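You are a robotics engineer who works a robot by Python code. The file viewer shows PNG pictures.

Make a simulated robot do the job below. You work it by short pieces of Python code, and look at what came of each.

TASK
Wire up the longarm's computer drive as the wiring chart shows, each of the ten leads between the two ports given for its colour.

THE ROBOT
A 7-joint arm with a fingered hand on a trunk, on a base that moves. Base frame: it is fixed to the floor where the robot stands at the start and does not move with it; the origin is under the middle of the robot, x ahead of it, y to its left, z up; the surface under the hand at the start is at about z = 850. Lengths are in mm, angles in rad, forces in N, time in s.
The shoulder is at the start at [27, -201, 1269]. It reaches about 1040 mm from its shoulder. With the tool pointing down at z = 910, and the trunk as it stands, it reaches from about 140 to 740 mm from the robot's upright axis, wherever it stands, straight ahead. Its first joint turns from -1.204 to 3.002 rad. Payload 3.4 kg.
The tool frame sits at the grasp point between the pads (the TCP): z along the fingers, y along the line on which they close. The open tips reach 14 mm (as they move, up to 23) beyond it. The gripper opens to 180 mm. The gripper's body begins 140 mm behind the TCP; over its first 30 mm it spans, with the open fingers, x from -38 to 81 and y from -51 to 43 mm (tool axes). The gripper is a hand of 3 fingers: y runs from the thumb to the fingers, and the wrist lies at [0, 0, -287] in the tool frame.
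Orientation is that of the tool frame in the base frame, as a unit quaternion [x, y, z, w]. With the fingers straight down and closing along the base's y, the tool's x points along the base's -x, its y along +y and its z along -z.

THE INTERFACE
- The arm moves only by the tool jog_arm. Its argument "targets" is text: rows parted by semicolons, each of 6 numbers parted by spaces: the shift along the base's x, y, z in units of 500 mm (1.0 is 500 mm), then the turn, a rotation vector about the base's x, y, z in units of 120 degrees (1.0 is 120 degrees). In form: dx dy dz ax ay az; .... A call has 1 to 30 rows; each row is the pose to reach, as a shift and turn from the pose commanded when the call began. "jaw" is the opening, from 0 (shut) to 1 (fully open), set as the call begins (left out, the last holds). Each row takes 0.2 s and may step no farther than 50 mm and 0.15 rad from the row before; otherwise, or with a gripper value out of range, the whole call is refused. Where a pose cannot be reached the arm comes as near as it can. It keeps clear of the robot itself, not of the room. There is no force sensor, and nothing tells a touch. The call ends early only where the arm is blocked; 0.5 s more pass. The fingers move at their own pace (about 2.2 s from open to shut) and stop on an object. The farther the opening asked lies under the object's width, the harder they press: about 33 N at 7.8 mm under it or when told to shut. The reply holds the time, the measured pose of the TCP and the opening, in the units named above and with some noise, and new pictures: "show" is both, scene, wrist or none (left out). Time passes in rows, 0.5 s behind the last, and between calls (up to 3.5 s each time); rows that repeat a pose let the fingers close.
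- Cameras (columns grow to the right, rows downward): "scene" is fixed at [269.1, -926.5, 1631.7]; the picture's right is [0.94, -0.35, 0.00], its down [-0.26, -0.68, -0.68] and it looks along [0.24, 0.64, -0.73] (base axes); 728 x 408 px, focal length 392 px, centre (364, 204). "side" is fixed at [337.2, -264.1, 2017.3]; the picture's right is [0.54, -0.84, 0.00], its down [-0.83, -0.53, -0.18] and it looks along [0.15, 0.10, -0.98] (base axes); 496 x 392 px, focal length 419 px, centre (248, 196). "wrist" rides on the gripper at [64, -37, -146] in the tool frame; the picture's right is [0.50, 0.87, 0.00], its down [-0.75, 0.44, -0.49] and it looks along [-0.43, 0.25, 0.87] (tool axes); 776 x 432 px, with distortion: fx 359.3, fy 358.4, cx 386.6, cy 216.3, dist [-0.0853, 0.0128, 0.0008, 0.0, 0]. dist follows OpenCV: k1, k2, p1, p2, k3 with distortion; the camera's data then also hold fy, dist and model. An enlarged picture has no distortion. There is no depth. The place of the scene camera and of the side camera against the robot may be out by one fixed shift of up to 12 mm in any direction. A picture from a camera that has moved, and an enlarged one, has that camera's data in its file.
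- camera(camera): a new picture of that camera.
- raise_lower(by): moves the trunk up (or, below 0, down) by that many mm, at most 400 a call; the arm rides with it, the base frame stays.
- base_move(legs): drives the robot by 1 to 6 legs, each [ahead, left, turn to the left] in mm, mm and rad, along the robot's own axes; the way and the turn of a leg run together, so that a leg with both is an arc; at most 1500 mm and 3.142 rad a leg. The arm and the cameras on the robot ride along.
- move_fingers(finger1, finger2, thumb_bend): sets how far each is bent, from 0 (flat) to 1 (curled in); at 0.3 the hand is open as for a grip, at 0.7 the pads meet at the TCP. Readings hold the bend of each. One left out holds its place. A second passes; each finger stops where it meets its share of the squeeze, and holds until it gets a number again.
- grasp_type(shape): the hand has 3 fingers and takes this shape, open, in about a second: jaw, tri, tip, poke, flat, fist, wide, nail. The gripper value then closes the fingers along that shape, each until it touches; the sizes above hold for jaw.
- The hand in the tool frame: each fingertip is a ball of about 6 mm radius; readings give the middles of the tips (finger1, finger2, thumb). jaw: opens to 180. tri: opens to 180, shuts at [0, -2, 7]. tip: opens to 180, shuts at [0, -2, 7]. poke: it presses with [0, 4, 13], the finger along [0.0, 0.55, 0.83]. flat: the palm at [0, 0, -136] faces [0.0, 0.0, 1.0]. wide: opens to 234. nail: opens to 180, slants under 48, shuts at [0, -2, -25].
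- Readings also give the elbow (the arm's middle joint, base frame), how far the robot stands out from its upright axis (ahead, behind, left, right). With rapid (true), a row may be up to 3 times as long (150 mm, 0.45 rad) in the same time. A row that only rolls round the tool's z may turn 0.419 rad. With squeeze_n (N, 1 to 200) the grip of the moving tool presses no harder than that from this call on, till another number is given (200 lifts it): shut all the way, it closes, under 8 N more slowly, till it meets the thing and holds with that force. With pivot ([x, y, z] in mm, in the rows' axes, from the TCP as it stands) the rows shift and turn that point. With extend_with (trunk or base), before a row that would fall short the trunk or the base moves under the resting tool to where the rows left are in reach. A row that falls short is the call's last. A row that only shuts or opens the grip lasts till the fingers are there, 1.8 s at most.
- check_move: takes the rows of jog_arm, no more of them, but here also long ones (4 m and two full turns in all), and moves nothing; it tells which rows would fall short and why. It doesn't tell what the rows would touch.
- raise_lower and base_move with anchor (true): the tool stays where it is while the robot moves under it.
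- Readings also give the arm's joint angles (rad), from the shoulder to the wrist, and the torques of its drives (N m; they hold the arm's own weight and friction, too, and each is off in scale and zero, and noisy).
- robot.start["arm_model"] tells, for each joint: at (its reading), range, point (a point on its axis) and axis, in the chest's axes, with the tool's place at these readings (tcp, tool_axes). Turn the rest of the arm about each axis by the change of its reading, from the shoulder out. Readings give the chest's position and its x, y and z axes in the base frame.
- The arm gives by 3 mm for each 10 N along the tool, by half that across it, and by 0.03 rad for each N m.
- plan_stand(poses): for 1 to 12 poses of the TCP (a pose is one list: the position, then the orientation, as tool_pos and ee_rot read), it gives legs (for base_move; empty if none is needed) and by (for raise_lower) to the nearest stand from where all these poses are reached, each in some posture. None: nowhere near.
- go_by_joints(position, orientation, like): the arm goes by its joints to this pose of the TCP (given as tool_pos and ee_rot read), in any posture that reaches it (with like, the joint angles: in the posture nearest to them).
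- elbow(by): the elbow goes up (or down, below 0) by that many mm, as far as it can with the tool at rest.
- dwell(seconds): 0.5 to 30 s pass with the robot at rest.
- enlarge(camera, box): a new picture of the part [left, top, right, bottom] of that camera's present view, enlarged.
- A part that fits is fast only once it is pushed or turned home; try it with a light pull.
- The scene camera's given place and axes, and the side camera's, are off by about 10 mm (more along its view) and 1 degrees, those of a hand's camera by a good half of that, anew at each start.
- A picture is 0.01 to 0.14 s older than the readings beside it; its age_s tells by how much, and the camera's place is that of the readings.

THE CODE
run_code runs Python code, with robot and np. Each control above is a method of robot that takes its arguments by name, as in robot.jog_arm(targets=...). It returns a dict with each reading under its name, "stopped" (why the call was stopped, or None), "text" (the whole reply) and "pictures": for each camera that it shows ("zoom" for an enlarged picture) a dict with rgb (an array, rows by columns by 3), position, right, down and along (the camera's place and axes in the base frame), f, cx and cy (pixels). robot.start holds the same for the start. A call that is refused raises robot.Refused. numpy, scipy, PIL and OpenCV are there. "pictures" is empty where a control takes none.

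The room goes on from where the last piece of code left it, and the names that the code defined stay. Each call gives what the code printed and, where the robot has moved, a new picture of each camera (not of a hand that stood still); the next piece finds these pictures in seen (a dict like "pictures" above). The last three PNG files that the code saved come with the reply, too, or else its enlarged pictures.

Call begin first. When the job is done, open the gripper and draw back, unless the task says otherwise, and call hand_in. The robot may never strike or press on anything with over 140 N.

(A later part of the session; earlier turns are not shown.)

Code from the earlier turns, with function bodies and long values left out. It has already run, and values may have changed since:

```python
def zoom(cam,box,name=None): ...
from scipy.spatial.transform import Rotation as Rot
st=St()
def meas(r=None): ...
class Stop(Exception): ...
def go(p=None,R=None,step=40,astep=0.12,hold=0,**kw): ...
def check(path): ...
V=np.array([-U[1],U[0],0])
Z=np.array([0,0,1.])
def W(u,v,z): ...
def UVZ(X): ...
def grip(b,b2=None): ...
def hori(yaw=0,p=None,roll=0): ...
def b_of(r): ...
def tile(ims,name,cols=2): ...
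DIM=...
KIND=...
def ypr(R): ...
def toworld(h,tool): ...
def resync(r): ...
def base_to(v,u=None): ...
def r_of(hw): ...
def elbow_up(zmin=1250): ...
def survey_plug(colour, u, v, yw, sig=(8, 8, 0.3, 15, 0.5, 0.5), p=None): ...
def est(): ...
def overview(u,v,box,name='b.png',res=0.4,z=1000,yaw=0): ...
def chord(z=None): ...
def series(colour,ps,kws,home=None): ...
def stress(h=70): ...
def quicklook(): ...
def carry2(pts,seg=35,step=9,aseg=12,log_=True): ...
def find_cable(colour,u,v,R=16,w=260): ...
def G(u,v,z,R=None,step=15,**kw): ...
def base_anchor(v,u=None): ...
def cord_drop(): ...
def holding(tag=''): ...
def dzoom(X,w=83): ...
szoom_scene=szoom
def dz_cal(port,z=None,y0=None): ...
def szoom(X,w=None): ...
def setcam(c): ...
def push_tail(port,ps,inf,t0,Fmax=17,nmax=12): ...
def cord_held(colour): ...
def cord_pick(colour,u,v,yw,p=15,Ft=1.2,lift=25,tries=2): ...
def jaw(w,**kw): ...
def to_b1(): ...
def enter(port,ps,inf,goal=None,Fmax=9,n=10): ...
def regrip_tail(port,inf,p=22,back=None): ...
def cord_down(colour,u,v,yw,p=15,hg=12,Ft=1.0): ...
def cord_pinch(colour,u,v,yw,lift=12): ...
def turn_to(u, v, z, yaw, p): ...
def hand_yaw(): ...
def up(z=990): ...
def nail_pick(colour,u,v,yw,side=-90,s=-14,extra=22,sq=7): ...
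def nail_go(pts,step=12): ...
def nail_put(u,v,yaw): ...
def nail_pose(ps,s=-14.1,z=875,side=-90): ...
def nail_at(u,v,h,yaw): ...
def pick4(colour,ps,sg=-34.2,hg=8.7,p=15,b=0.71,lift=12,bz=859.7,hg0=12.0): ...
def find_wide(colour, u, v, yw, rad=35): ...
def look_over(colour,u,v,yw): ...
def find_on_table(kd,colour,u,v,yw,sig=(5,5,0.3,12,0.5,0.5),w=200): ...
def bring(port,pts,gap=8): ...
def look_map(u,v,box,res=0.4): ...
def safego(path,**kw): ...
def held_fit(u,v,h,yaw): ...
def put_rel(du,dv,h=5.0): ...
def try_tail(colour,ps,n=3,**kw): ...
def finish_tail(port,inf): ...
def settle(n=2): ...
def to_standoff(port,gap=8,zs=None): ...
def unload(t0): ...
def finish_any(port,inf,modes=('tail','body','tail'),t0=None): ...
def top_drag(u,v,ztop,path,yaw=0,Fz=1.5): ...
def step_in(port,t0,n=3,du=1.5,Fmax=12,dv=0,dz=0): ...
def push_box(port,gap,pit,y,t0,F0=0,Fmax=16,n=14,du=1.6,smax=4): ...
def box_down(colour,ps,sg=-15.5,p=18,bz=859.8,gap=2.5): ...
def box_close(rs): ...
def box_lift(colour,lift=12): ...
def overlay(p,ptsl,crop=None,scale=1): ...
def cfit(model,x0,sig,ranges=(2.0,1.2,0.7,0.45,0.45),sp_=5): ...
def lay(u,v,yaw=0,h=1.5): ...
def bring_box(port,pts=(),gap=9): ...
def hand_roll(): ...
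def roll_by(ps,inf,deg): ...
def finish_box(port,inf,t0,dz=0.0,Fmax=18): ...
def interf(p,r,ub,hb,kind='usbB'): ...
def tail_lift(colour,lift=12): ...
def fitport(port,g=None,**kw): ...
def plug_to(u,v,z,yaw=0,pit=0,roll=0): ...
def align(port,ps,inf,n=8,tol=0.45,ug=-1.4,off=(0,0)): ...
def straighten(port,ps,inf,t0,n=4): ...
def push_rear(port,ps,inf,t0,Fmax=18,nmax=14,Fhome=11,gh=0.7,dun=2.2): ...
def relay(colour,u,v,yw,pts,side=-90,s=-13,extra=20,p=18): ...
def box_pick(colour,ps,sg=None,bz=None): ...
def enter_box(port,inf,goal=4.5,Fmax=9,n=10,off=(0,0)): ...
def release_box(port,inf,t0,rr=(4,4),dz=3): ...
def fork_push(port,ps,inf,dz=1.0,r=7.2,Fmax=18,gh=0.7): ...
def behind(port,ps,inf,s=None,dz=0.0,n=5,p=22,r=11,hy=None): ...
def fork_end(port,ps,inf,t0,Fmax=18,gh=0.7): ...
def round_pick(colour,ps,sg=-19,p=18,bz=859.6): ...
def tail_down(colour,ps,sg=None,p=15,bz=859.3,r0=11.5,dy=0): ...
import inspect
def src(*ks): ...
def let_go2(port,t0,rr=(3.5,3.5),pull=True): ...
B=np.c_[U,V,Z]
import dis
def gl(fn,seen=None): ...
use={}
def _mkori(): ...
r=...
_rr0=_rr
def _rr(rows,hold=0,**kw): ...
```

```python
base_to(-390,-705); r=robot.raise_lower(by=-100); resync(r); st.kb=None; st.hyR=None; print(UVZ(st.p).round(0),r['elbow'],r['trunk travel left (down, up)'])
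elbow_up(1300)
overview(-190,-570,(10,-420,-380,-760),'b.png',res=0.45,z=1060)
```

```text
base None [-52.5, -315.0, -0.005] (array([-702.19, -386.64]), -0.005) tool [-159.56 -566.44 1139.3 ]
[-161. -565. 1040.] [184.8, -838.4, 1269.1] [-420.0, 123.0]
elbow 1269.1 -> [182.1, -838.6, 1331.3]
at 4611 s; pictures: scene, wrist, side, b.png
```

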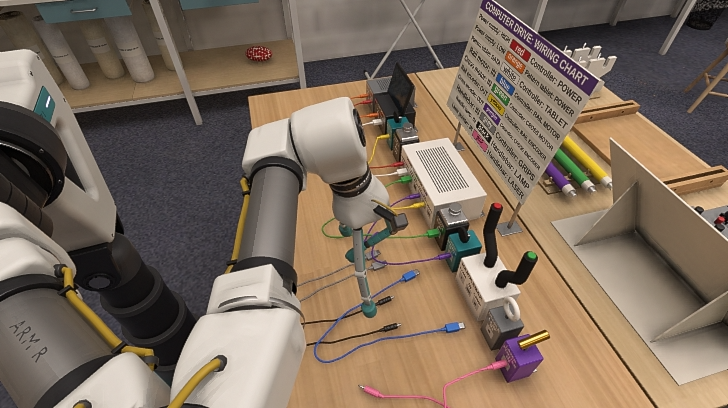

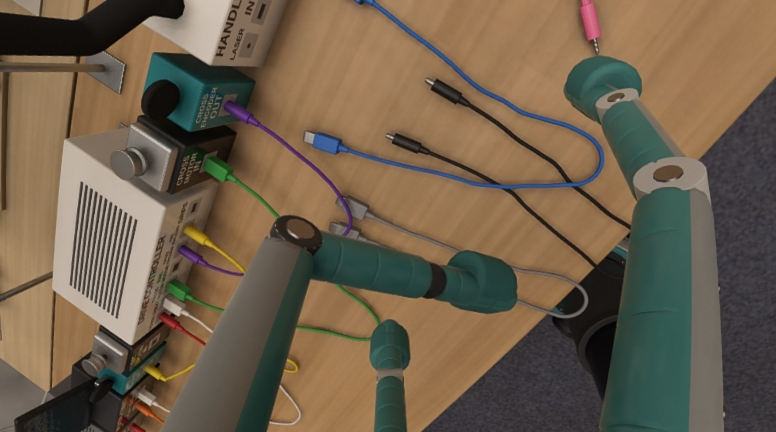

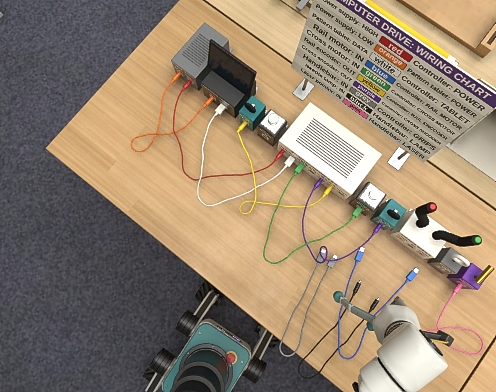

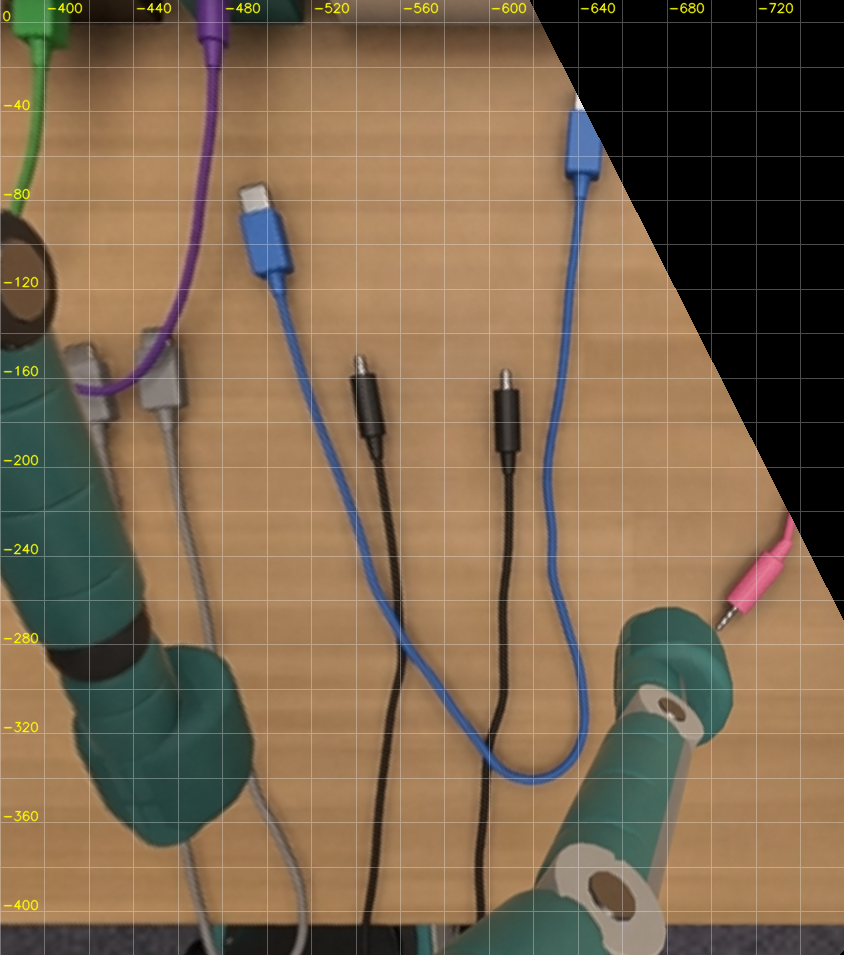

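```python
ok=nail_pick('blue',-84,-495,13,side=-90,s=-13,extra=18); print(ok)
tile(st.dbg,'a.png',3)
```

```text
blue at [ -88.4 -498.4  856.9] yaw 13.7 inl 0.82 score 463
nail down 857.8 [-0.3  0.6 -1.9] shut [[12.7, 8.4, -25.6], [-12.7, 7.8, -26.1], [0.2, -17.4, -26.0]] lifted [[14.4, 7.9, -25.5], [-12.7, 7.8, -26.1], [0.2, -17.4, -26.0]] 21.2
True
at 4637 s; pictures: scene, wrist, side
```

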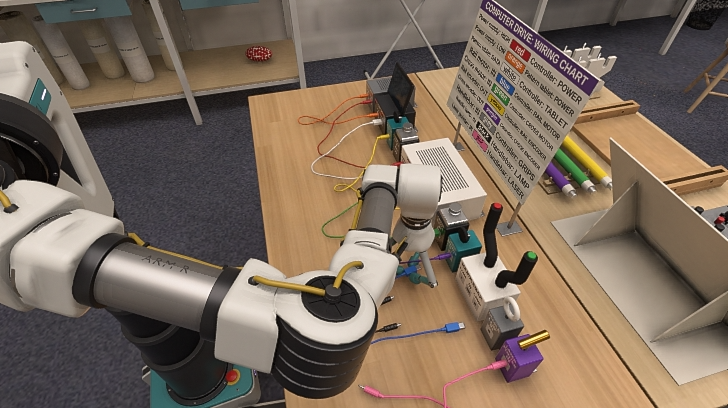

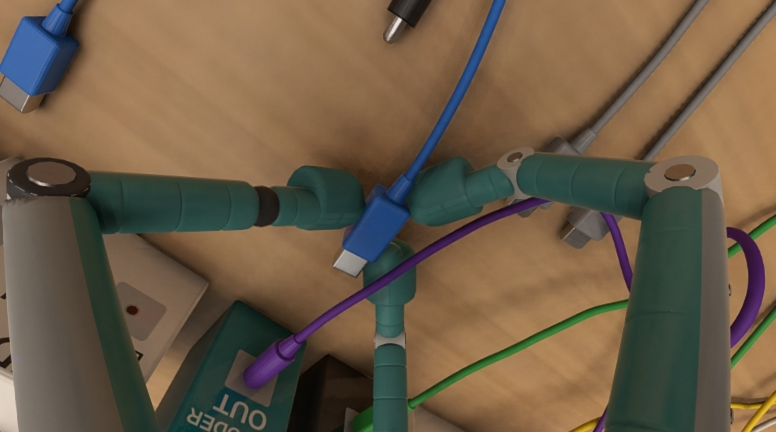

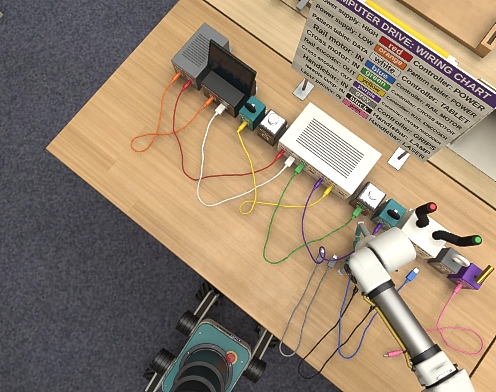

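```python
nail_go([(-88,-510,12,13),(-88,-524,10,13)],step=5)
go(st.p+nail_at(-88,-524,5,13)[0]-est(),step=3); go(st.p+nail_at(-88,-524,2,13)[0]-est(),step=2)
jaw(40); jaw(40); i1_=zoom('wrist',[200,80,600,380])
go(st.p+Z*17,step=6); i2_=zoom('wrist',[200,80,600,380])
go(st.p+V*35+Z*4,step=6); i3_=zoom('wrist',[200,80,600,380])
tile([i1_,i2_,i3_],'a.png',2)
```

```text
[-103. -522.  842.] 20.7 [ 1.35  0.7  -1.76  1.69  1.34 -1.26 -0.66]
at 4644 s; pictures: scene, wrist, side, a.png
```

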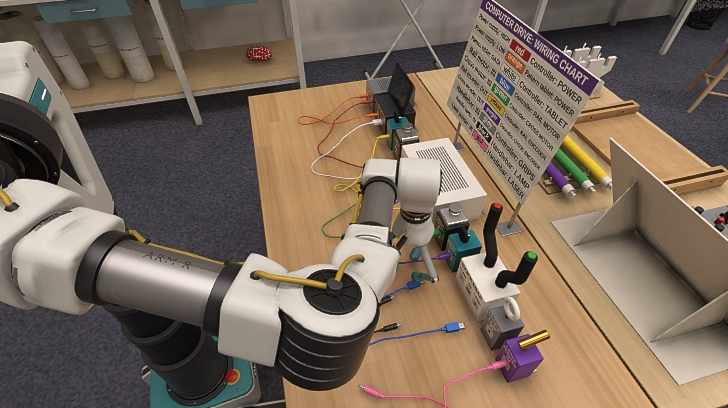

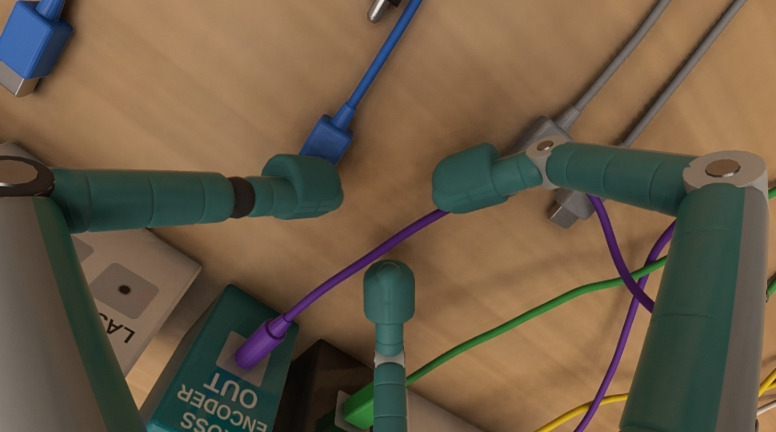

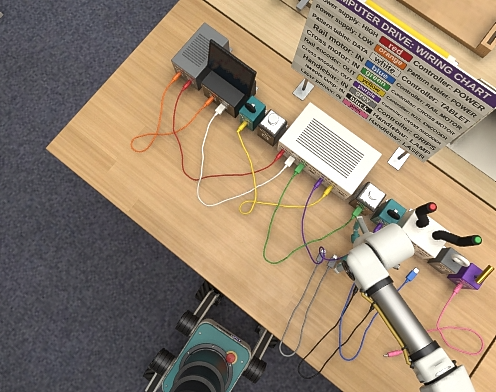

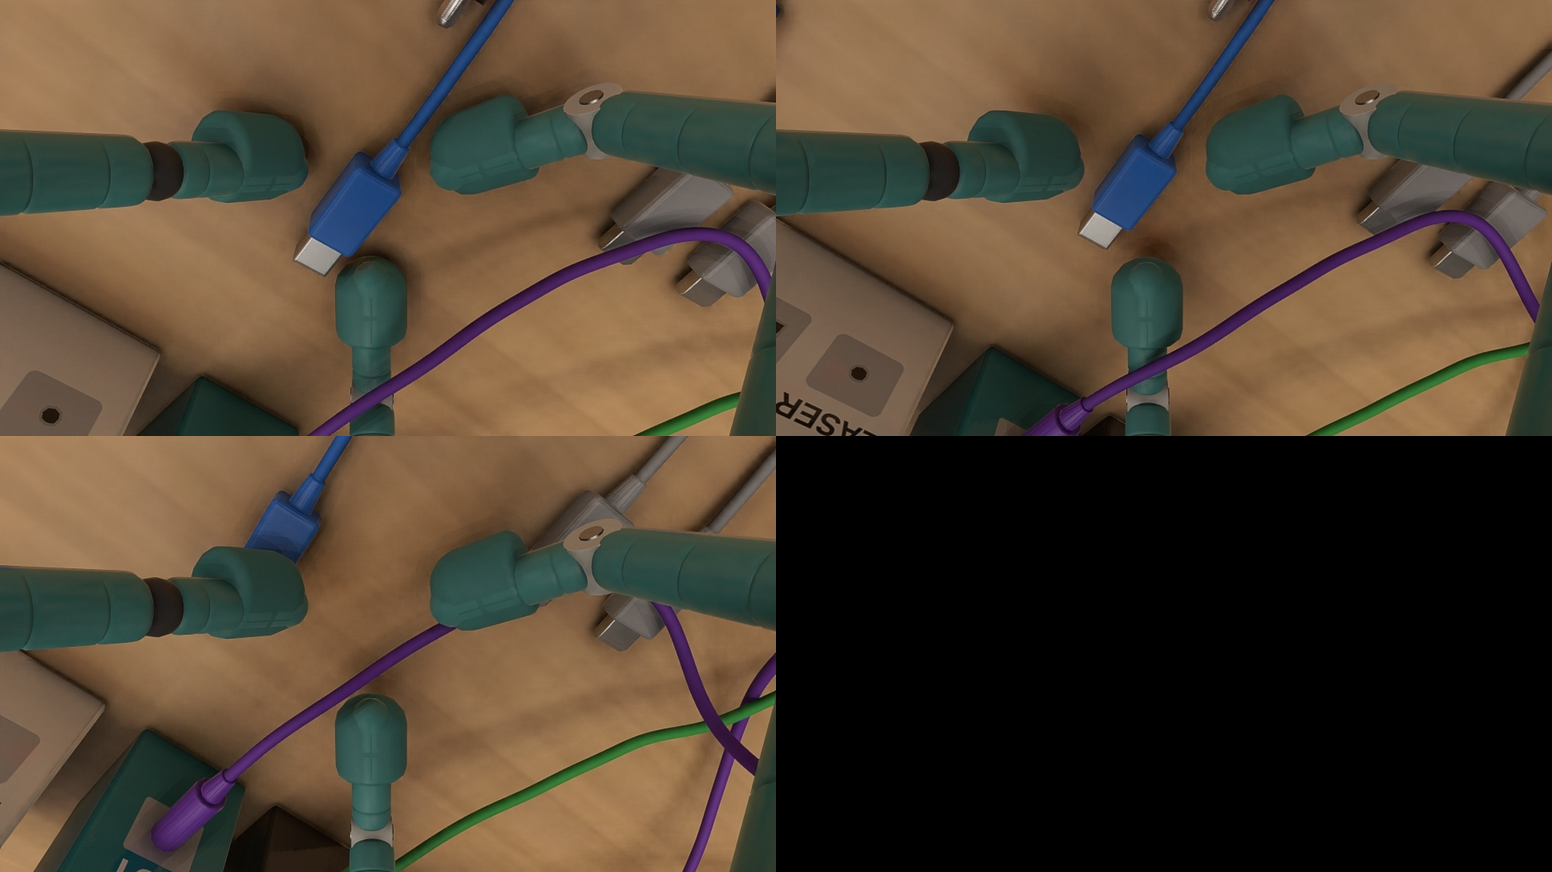

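```python
go(st.p+Z*50,step=10)
ok=nail_pick('blue',-88,-524,13,side=-90,s=-13,extra=16); print(ok)
tile(st.dbg,'a.png',3)
```

```text
blue at [ -83.5 -521.7  857.2] yaw 7.6 inl 0.82 score 468
nail down 857.1 [-0.2  0.  -1.5] shut [[9.9, 8.5, -26.5], [-12.8, 9.3, -26.5], [-0.3, -16.4, -26.7]] lifted [[8.6, 7.5, -26.2], [-11.9, 9.9, -25.8], [-0.3, -16.4, -26.7]] 18.9
True
at 4670 s; pictures: scene, wrist, side
```

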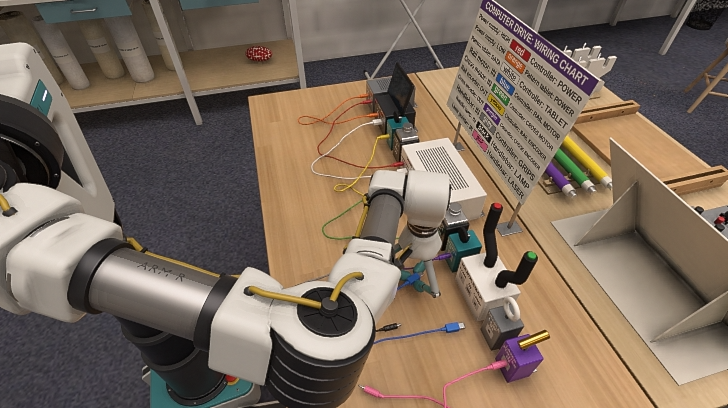

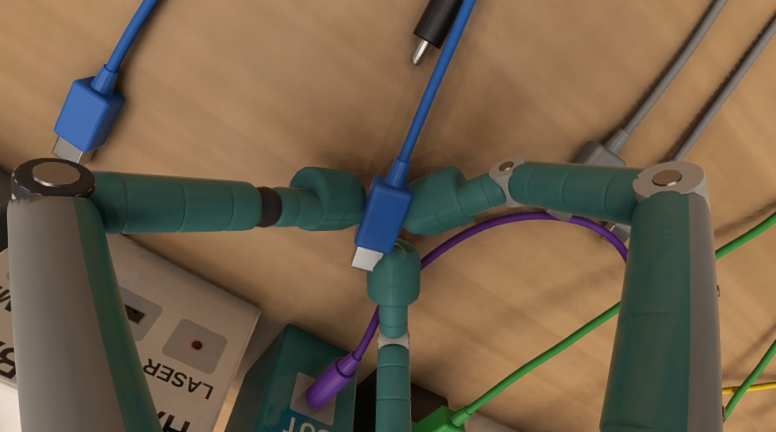

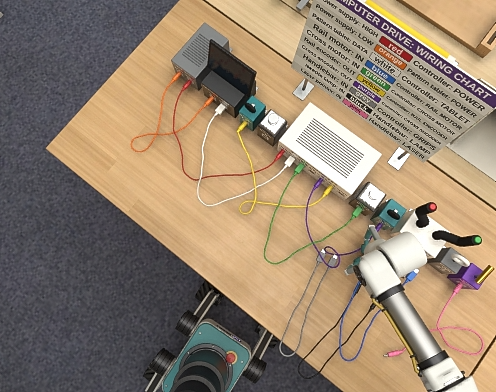

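```python
nail_go([(-95,-524,70,10),(-150,-520,170,12)],step=12)
base_anchor(-300,-745); elbow_up(1300)
nail_go([(-225,-450,190,20),(-275,-340,130,28)],step=12); i1_=dzoom(W(-220,-450,855),230)
nail_go([(-292,-245,30,33)],step=10); i2_=szoom_scene(W(-220,-450,855),300)
tile([i1_,i2_],'a.png',2)
```

```text
[-164. -519. 1003.] 18.9 [ 1.56  0.85 -1.65  2.05  1.52 -1.5  -0.48]
base None (array([-745.9 , -303.17]), 0.001) tool [-164. -515. 1002.] [182.0, -724.1, 1318.7]
[-286. -343.  964.] 18.6 [ 1.5   0.72 -1.68  2.23  1.41 -1.48 -0.44]
[-305. -249.  865.] 18.3 [ 1.33  0.46 -1.78  2.05  1.22 -1.41 -0.4 ]
at 4685 s; pictures: scene, wrist, side, a.png
```

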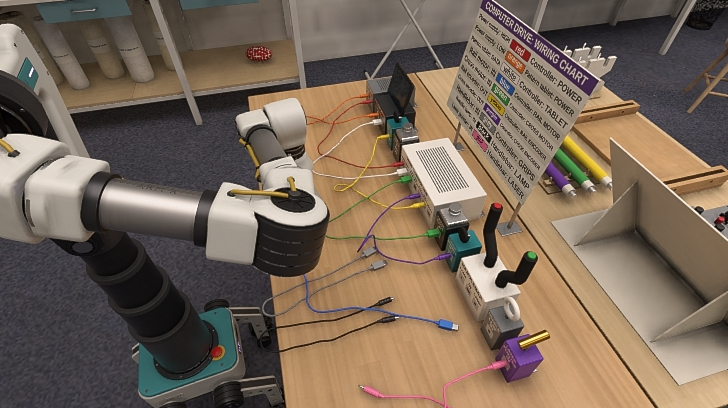

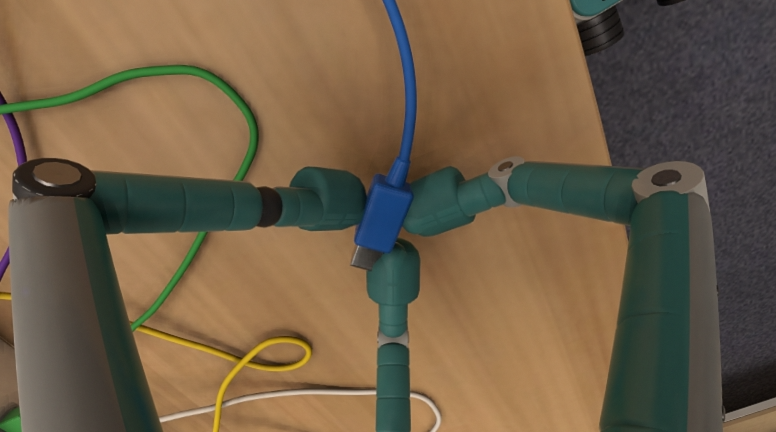

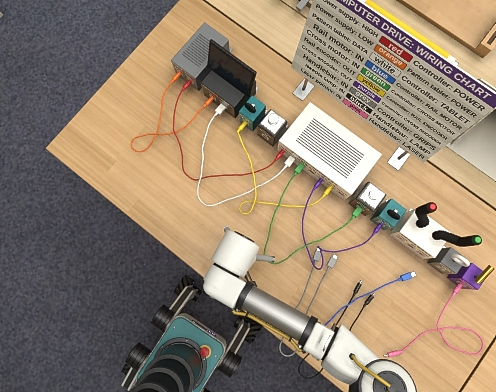

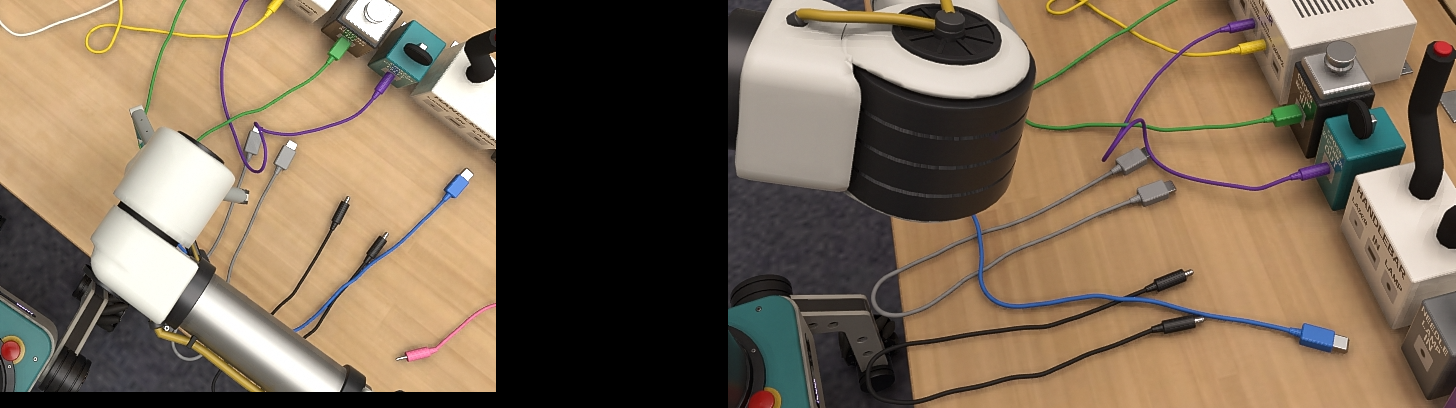

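```python
nail_go([(-292,-250,18,22)],step=6); nail_put(-292,-250,22)
i1_=zoom('wrist',[200,30,580,300])
up(); turn_to(-220,-330,1010,-10,18); to_b1()
base_to(-420,-700); st.kb=None; elbow_up(1300)
turn_to(-110,-600,975,-25,18)
u,v,yw=look_over('blue',-48,-640,-28); ps,top=survey_plug('blue',u,v,yw,sig=(4,4,.3,8,.5,.5),p=18); tile([i1_,top],'a.png',2)
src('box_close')
```

```text
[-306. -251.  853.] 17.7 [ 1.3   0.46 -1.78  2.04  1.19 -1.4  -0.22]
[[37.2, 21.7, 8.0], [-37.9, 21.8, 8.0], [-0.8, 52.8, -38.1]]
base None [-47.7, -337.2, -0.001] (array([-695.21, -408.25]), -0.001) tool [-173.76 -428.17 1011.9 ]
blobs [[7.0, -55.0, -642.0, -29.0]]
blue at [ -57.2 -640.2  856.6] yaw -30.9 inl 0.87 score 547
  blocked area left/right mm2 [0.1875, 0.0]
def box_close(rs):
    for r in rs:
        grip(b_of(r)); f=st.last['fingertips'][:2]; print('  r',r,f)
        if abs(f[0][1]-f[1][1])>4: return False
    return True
at 4714 s; pictures: scene, wrist, side, a.png
```

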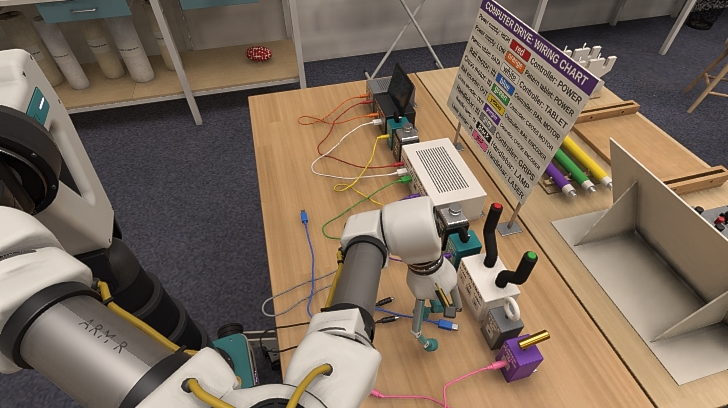

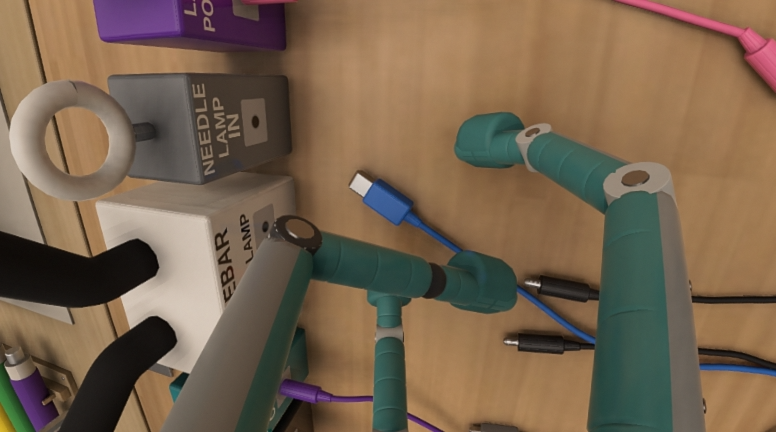

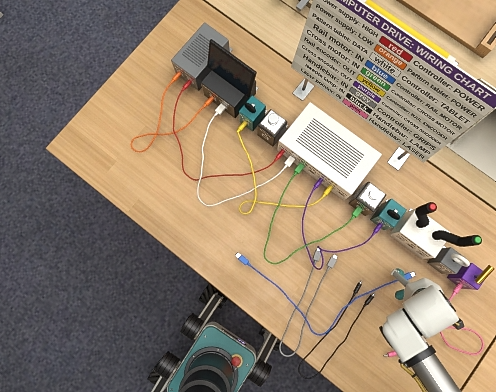

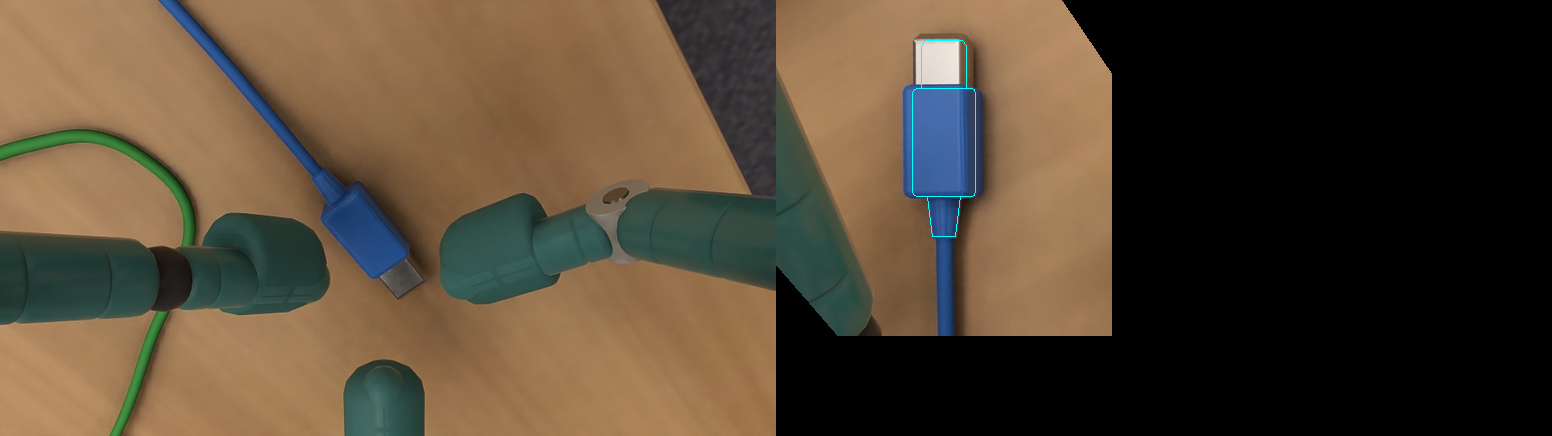

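```python
def box_pick(colour,ps,sg=None,bz=None):
    d=DIM[KIND[colour]]; A=KIND[colour]=='usbA'
    ps=box_down(colour,ps,sg=sg or (-16.0 if A else -15.3),p=17 if A else 18,bz=bz or (859.4 if A else 860.0))
    ro=r_of(d['hw'])+2.5
    for k in range(4):
        grip(b_of(r_of(d['hw'])-0.6)); f=st.last['fingertips'][:2]; print('  first',f)
        if abs(f[0][1]-f[1][1])<2.2 and abs(f[0][0]+f[1][0])<2.6 and box_close([12.6 if A else 11.5]): break
        grip(b_of(ro)); go(st.p+Z*1.0,step=1,hold=1)
    else: raise Stop('uneven close')
    grip(0.71); print(st.last['fingertips'][:2]); st.dbg.append(zoom('wrist',[300,135,480,236]))
    ps,ims=box_lift(colour); f=st.last['fingertips'][:2]
    if ps is None or abs(f[0][1]-f[1][1])>3 or abs(f[0][2]-f[1][2])>2.2 or st.frac<0.6: tile(st.dbg[1:]+ims,'a.png',2); raise Stop('poor pinch')
    st.dbg+=ims
    return ps
ps=box_pick('blue',ps)
tile(st.dbg[1:],'a.png',2)
```

```text
blue at [ -56.9 -639.4  857. ] yaw -30.8 inl 0.80 score 514
blue at [ -56.8 -640.4  857.2] yaw -30.9 inl 0.82 score 540
  balls [[-15.9, -17.8, 2.4], [-15.5, 15.8, 2.3]] mid [-15.7  -1.    2.4] dyaw -0.0 bz 860.0
blue at [ -56.8 -640.4  857.2] yaw -30.9 inl 0.80 score 538
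  balls [[-15.9, -17.8, 2.4], [-15.5, 15.8, 2.4]] mid [-15.7  -1.    2.4] dyaw -0.0 bz 860.0
blue at [ -57.  -640.5  856.7] yaw -30.8 inl 0.78 score 492
  balls [[-16.1, -16.3, 2.8], [-15.7, 17.3, 2.5]] mid [-15.9   0.5   2.6] dyaw -0.0 bz 860.0
  first [[14.1, 7.9, 7.1], [-14.6, 8.2, 6.4]]
  r 11.5 [[12.2, 6.4, 8.0], [-11.9, 5.6, 8.0]]
[[11.6, 2.0, 9.0], [-11.6, 2.5, 7.9]]
plug [ -49.2 -642.9  868. ] ypr [-29.   -3.4   1.6] inl 0.73 balls [-14.3 -10.9   2.2] [-14.5  12.3   2.6]
frac 0.91 relyaw 1.6 [[11.6, 2.0, 9.0], [-11.6, 2.5, 7.9]]
at 4732 s; pictures: scene, wrist, side, a.png
```

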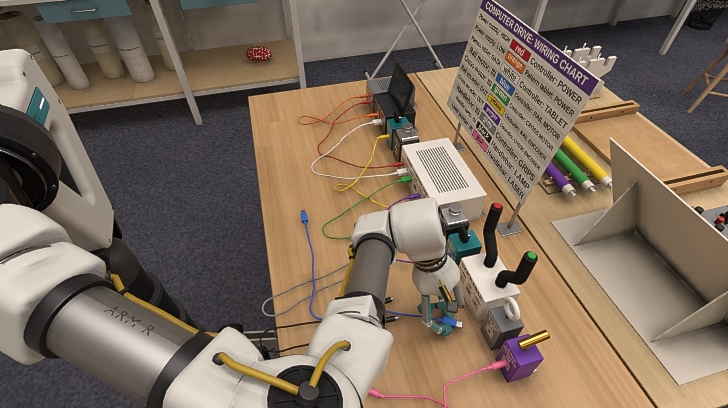

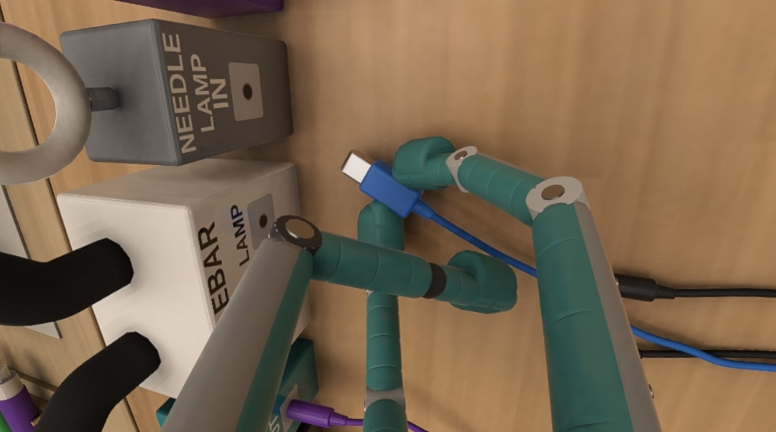

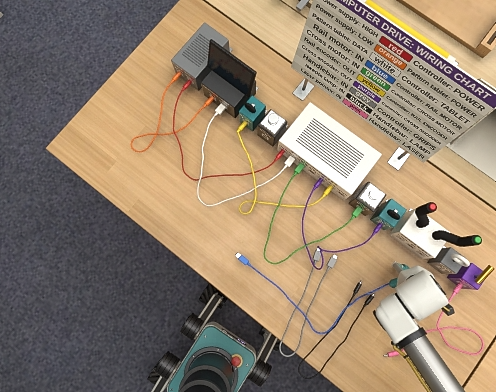

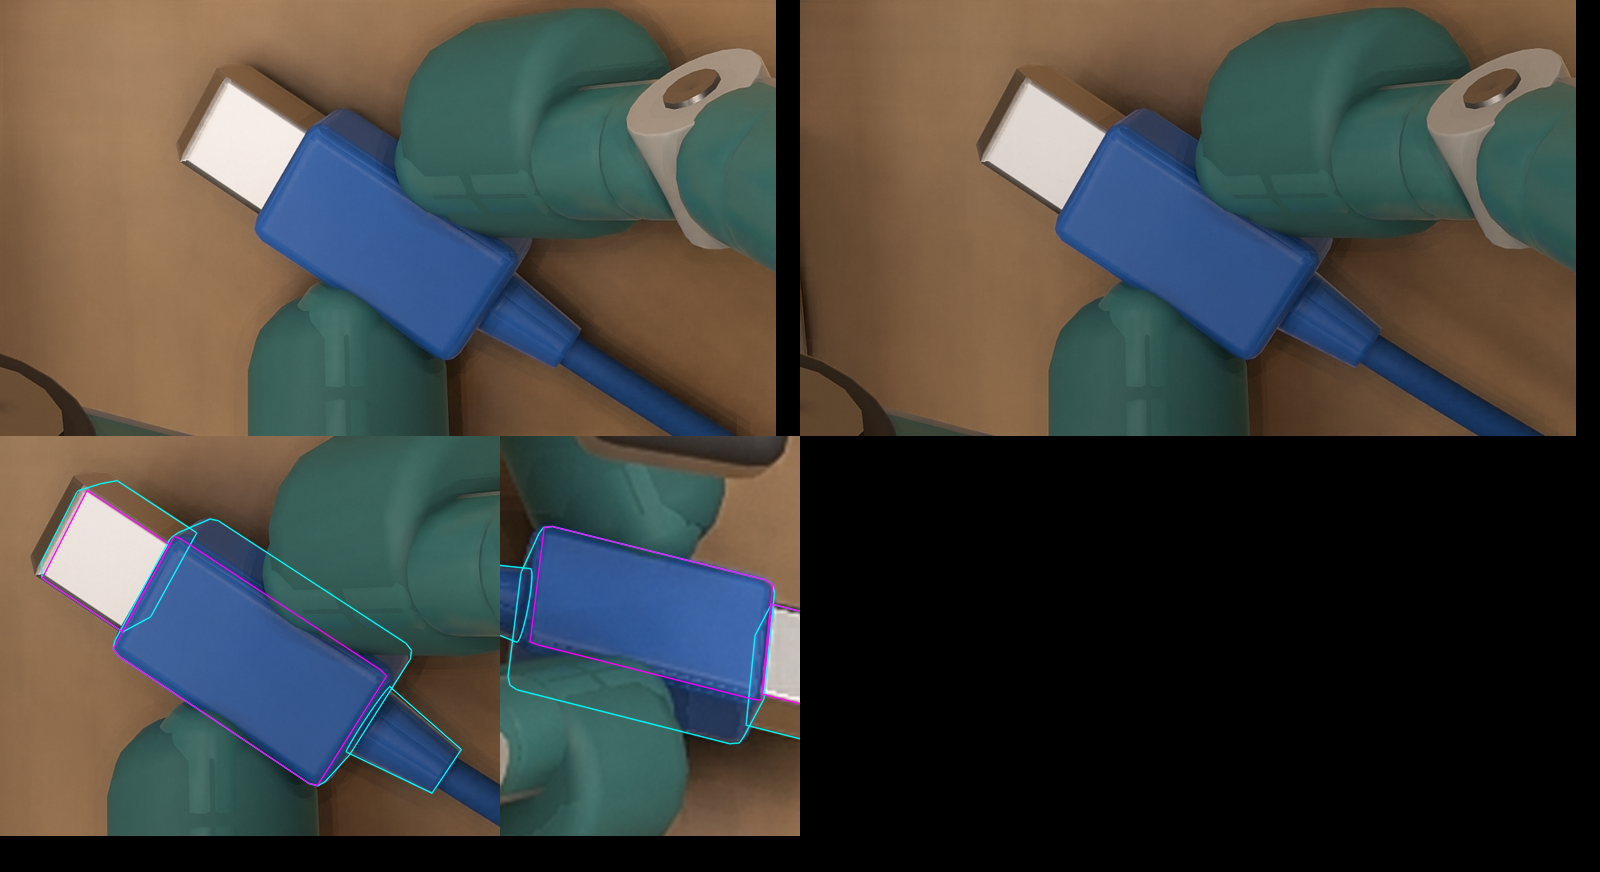

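```python
port='c_railmot'
def inh():
    g=toworld(st.H,meas()); print('plug',UVZ(g[0]).round(0),ypr(g[1]).round(1),'H',st.H[0].round(1),st.last['fingertips'][:2],st.last['elbow'])
carry2([(-75,-630,905,-27),(-130,-590,985,-20)],seg=45,step=10,aseg=15); inh()
carry2([(-165,-490,1015,-8)],seg=55,step=10,aseg=15); inh()
i1_=dzoom(W(-220,-430,855),230); i2_=szoom_scene(W(-220,-430,855),300); tile([i1_,i2_],'a.png',2)
```

```text
relyaw [1.1, 1.6, 1.6, 1.7]
plug [-131. -601.  986.] [-20.2  -1.4   3.1] H [  0.2 -10.5  15.7] [[11.6, 2.0, 9.0], [-11.6, 2.5, 7.9]] [206.0, -845.5, 1318.5]
relyaw [1.7, 1.6, 1.7]
plug [-166. -500. 1014.] [-7.8 -1.1  3. ] H [  0.2 -10.6  15.6] [[11.6, 2.0, 9.0], [-11.6, 2.5, 7.9]] [254.0, -799.7, 1336.4]
at 4743 s; pictures: scene, wrist, side, a.png
```

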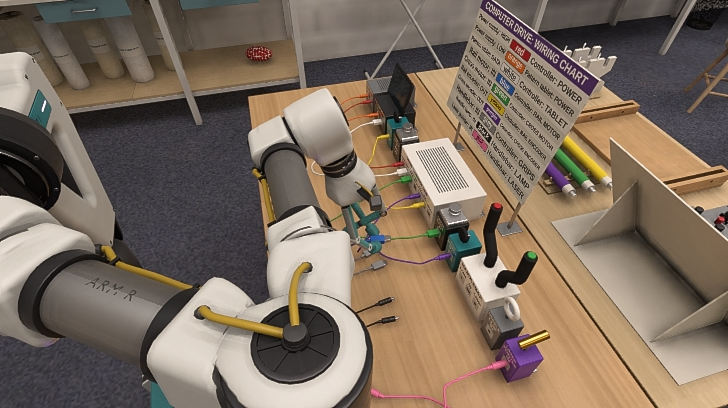

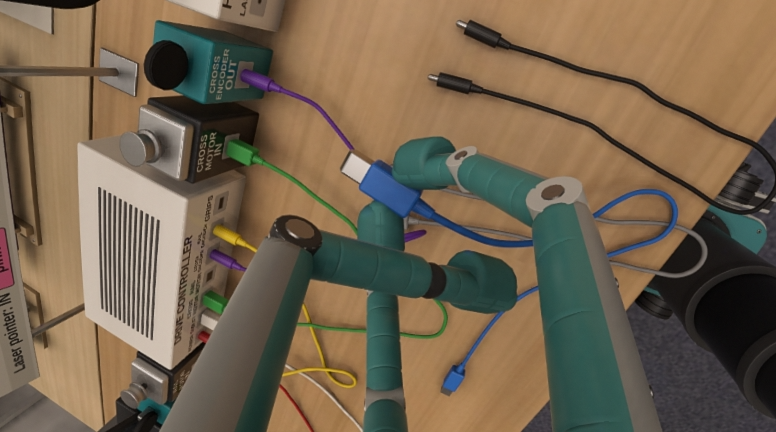

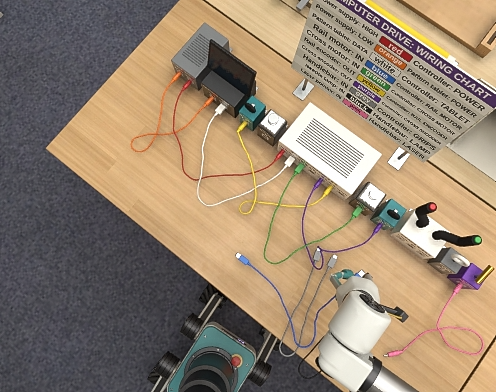

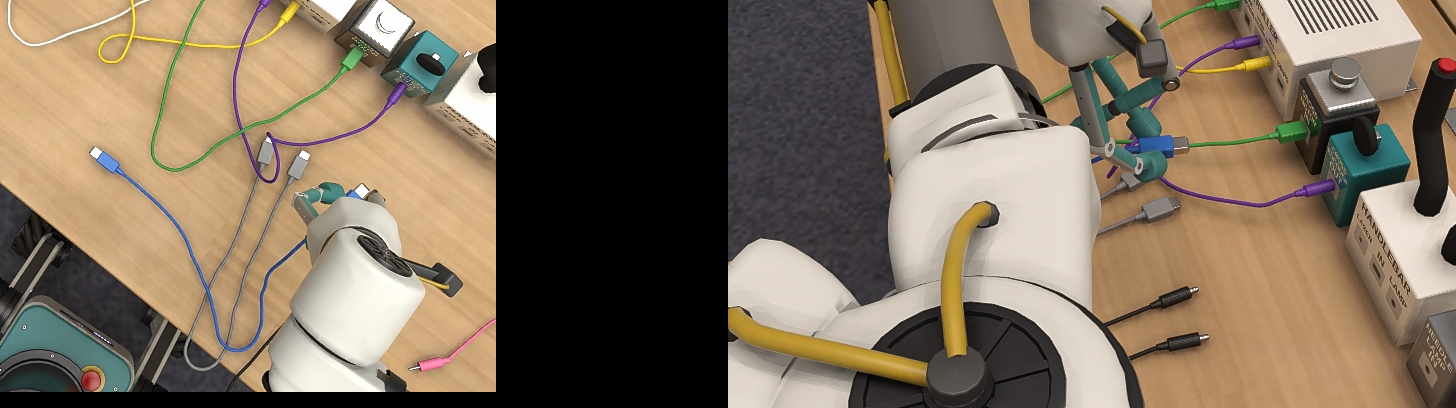

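```python
base_anchor(-260,-700); print(quicklook()); elbow_up(1300)
carry2([(-120,-400,1035,0),(-90,-310,1025,5)],seg=55,step=10,aseg=15); inh()
base_anchor(-100,-700); print(quicklook()); elbow_up(1300)
carry2([(-80,-255,970,5),(-70,-256,925,3)],seg=45,step=10,aseg=15); inh()
i1_=dzoom(W(-200,-330,855),230); i2_=szoom_scene(W(-200,-330,855),300); tile([i1_,i2_],'a.png',2)
```

```text
base None (array([-696.4 , -263.45]), -0.003) tool [-182. -502. 1026.] [142.9, -745.1, 1330.5]
1.7411491452356906
relyaw [2.0, 2.9, 3.8, 4.5, 4.8]
plug [ -92. -310. 1023.] [ 5.4 -0.5  1.9] H [ -0.4 -10.8  15.3] [[11.6, 2.0, 9.0], [-10.8, 3.2, 6.9]] [297.4, -621.2, 1339.2]
base None (array([-702.64,  -95.14]), -0.003) tool [-106. -307. 1034.] [205.1, -553.7, 1334.7]
4.017636136644278
relyaw [5.5, 5.6, 5.5, 5.6]
plug [ -70. -257.  924.] [ 3.  -0.7  1.4] H [ -0.6 -10.8  15.4] [[11.6, 2.0, 9.0], [-10.8, 3.2, 6.9]] [254.8, -511.0, 1287.7]
at 4765 s; pictures: scene, wrist, side, a.png
```

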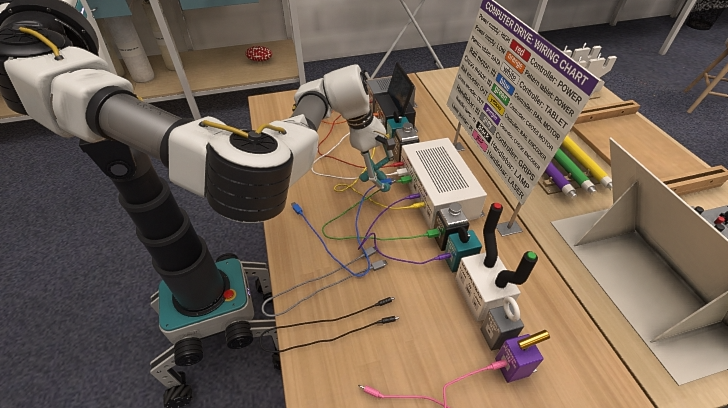

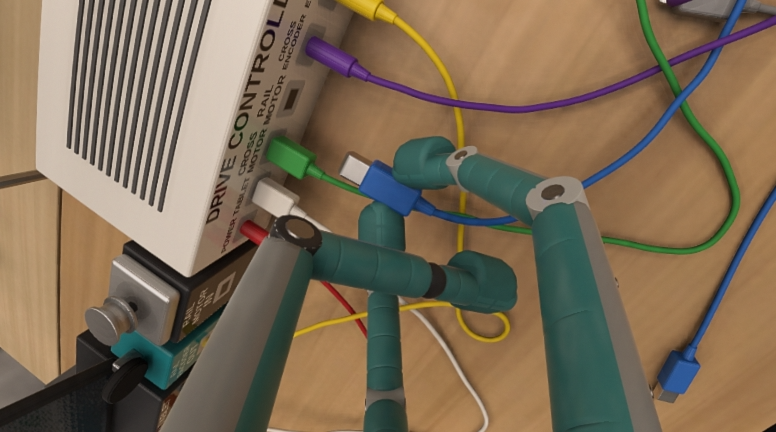

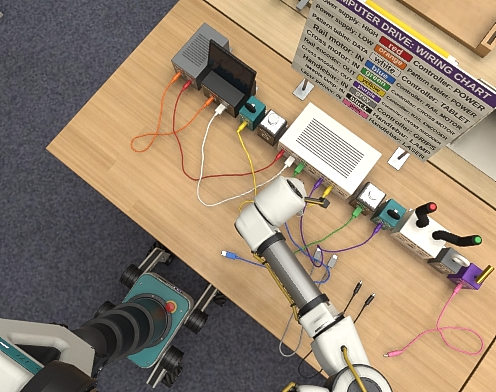

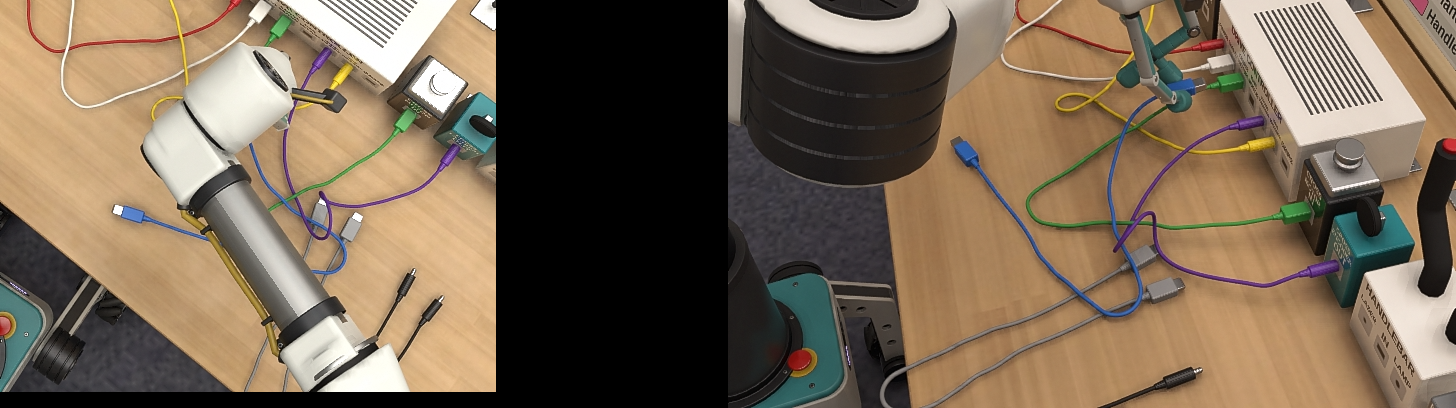

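```python
ps,inf,ims=bring_box(port,[(-52,-260,905,0)])
tile(ims,'a.png',1)
```

```text
relyaw [5.7, 5.2]
plug [ -48.9 -263.6  891.9] ypr [-4.4  7.5  2.2] inl 0.66 balls [-14.1 -11.3   3.4] [-15.   11.2   4.8]
tip [-9.6  0.1 -0.4] root [-21.4  -0.2  -0.1] ypr [ 1.5 -1.2  2. ] inl 0.71 ncc 0.73 dt [ 0.9 -1.  -0.4] [0.1 0.2] balls [-14.7 -11.    3.3] [-15.1  11.5   4.3]
tip [-6.5  0.3 -0.2] root [-18.4  -0.1   0. ] ypr [ 2.1 -1.1  1.5] inl 0.71 ncc 0.70 dt [ 0.9 -0.9 -0.8] [0.  0.2] balls [-14.7 -11.1   3.4] [-14.8  11.4   4.6]
tip [-6.5 -0.6  0.7] root [-18.3  -0.7   0.6] ypr [ 0.4  0.3 -0.7] inl 0.76 ncc 0.72 dt [ 0.5 -0.8 -0.8] [0.  0.2] balls [-14.7 -11.3   3.3] [-14.7  11.1   5.3]
tip [-3.7 -0.3 -0.3] root [-15.5  -0.4  -0.4] ypr [ 0.4  0.4 -4.3] inl 0.73 ncc 0.68 dt [ 1.4 -1.3 -0.2] [0.1 0.2] balls [-14.8 -11.5   2.6] [-14.8  10.8   6. ]
tip [-2.8  0.  -0.9] root [-14.7  -0.   -1.1] ypr [ 0.4  0.8 -5.1] inl 0.74 ncc 0.75 dt [ 2.  -1.  -0.4] [0.1 0.2] balls [-14.8 -11.7   2.7] [-14.8  10.6   6.4]
tip [-1.3  0.3 -0.5] root [-13.2   0.2  -0.7] ypr [ 0.6  1.  -5. ] inl 0.73 ncc 0.76 dt [ 1.8 -1.1  0.5] [0.1 0.2] balls [-14.8 -11.5   2.5] [-14.8  10.7   6.2]
tip [-0.9 -0.3  0.2] root [-12.7  -0.3  -0.2] ypr [ 0.3  1.6 -4.9] inl 0.72 ncc 0.74 dt [ 1.9 -1.4  0.3] [0.1 0.2] balls [-14.8 -11.5   2.4] [-14.8  10.7   6.1]
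[[11.6, 2.0, 9.0], [-10.8, 3.2, 6.9]]
at 4776 s; pictures: scene, wrist, side, a.png
```

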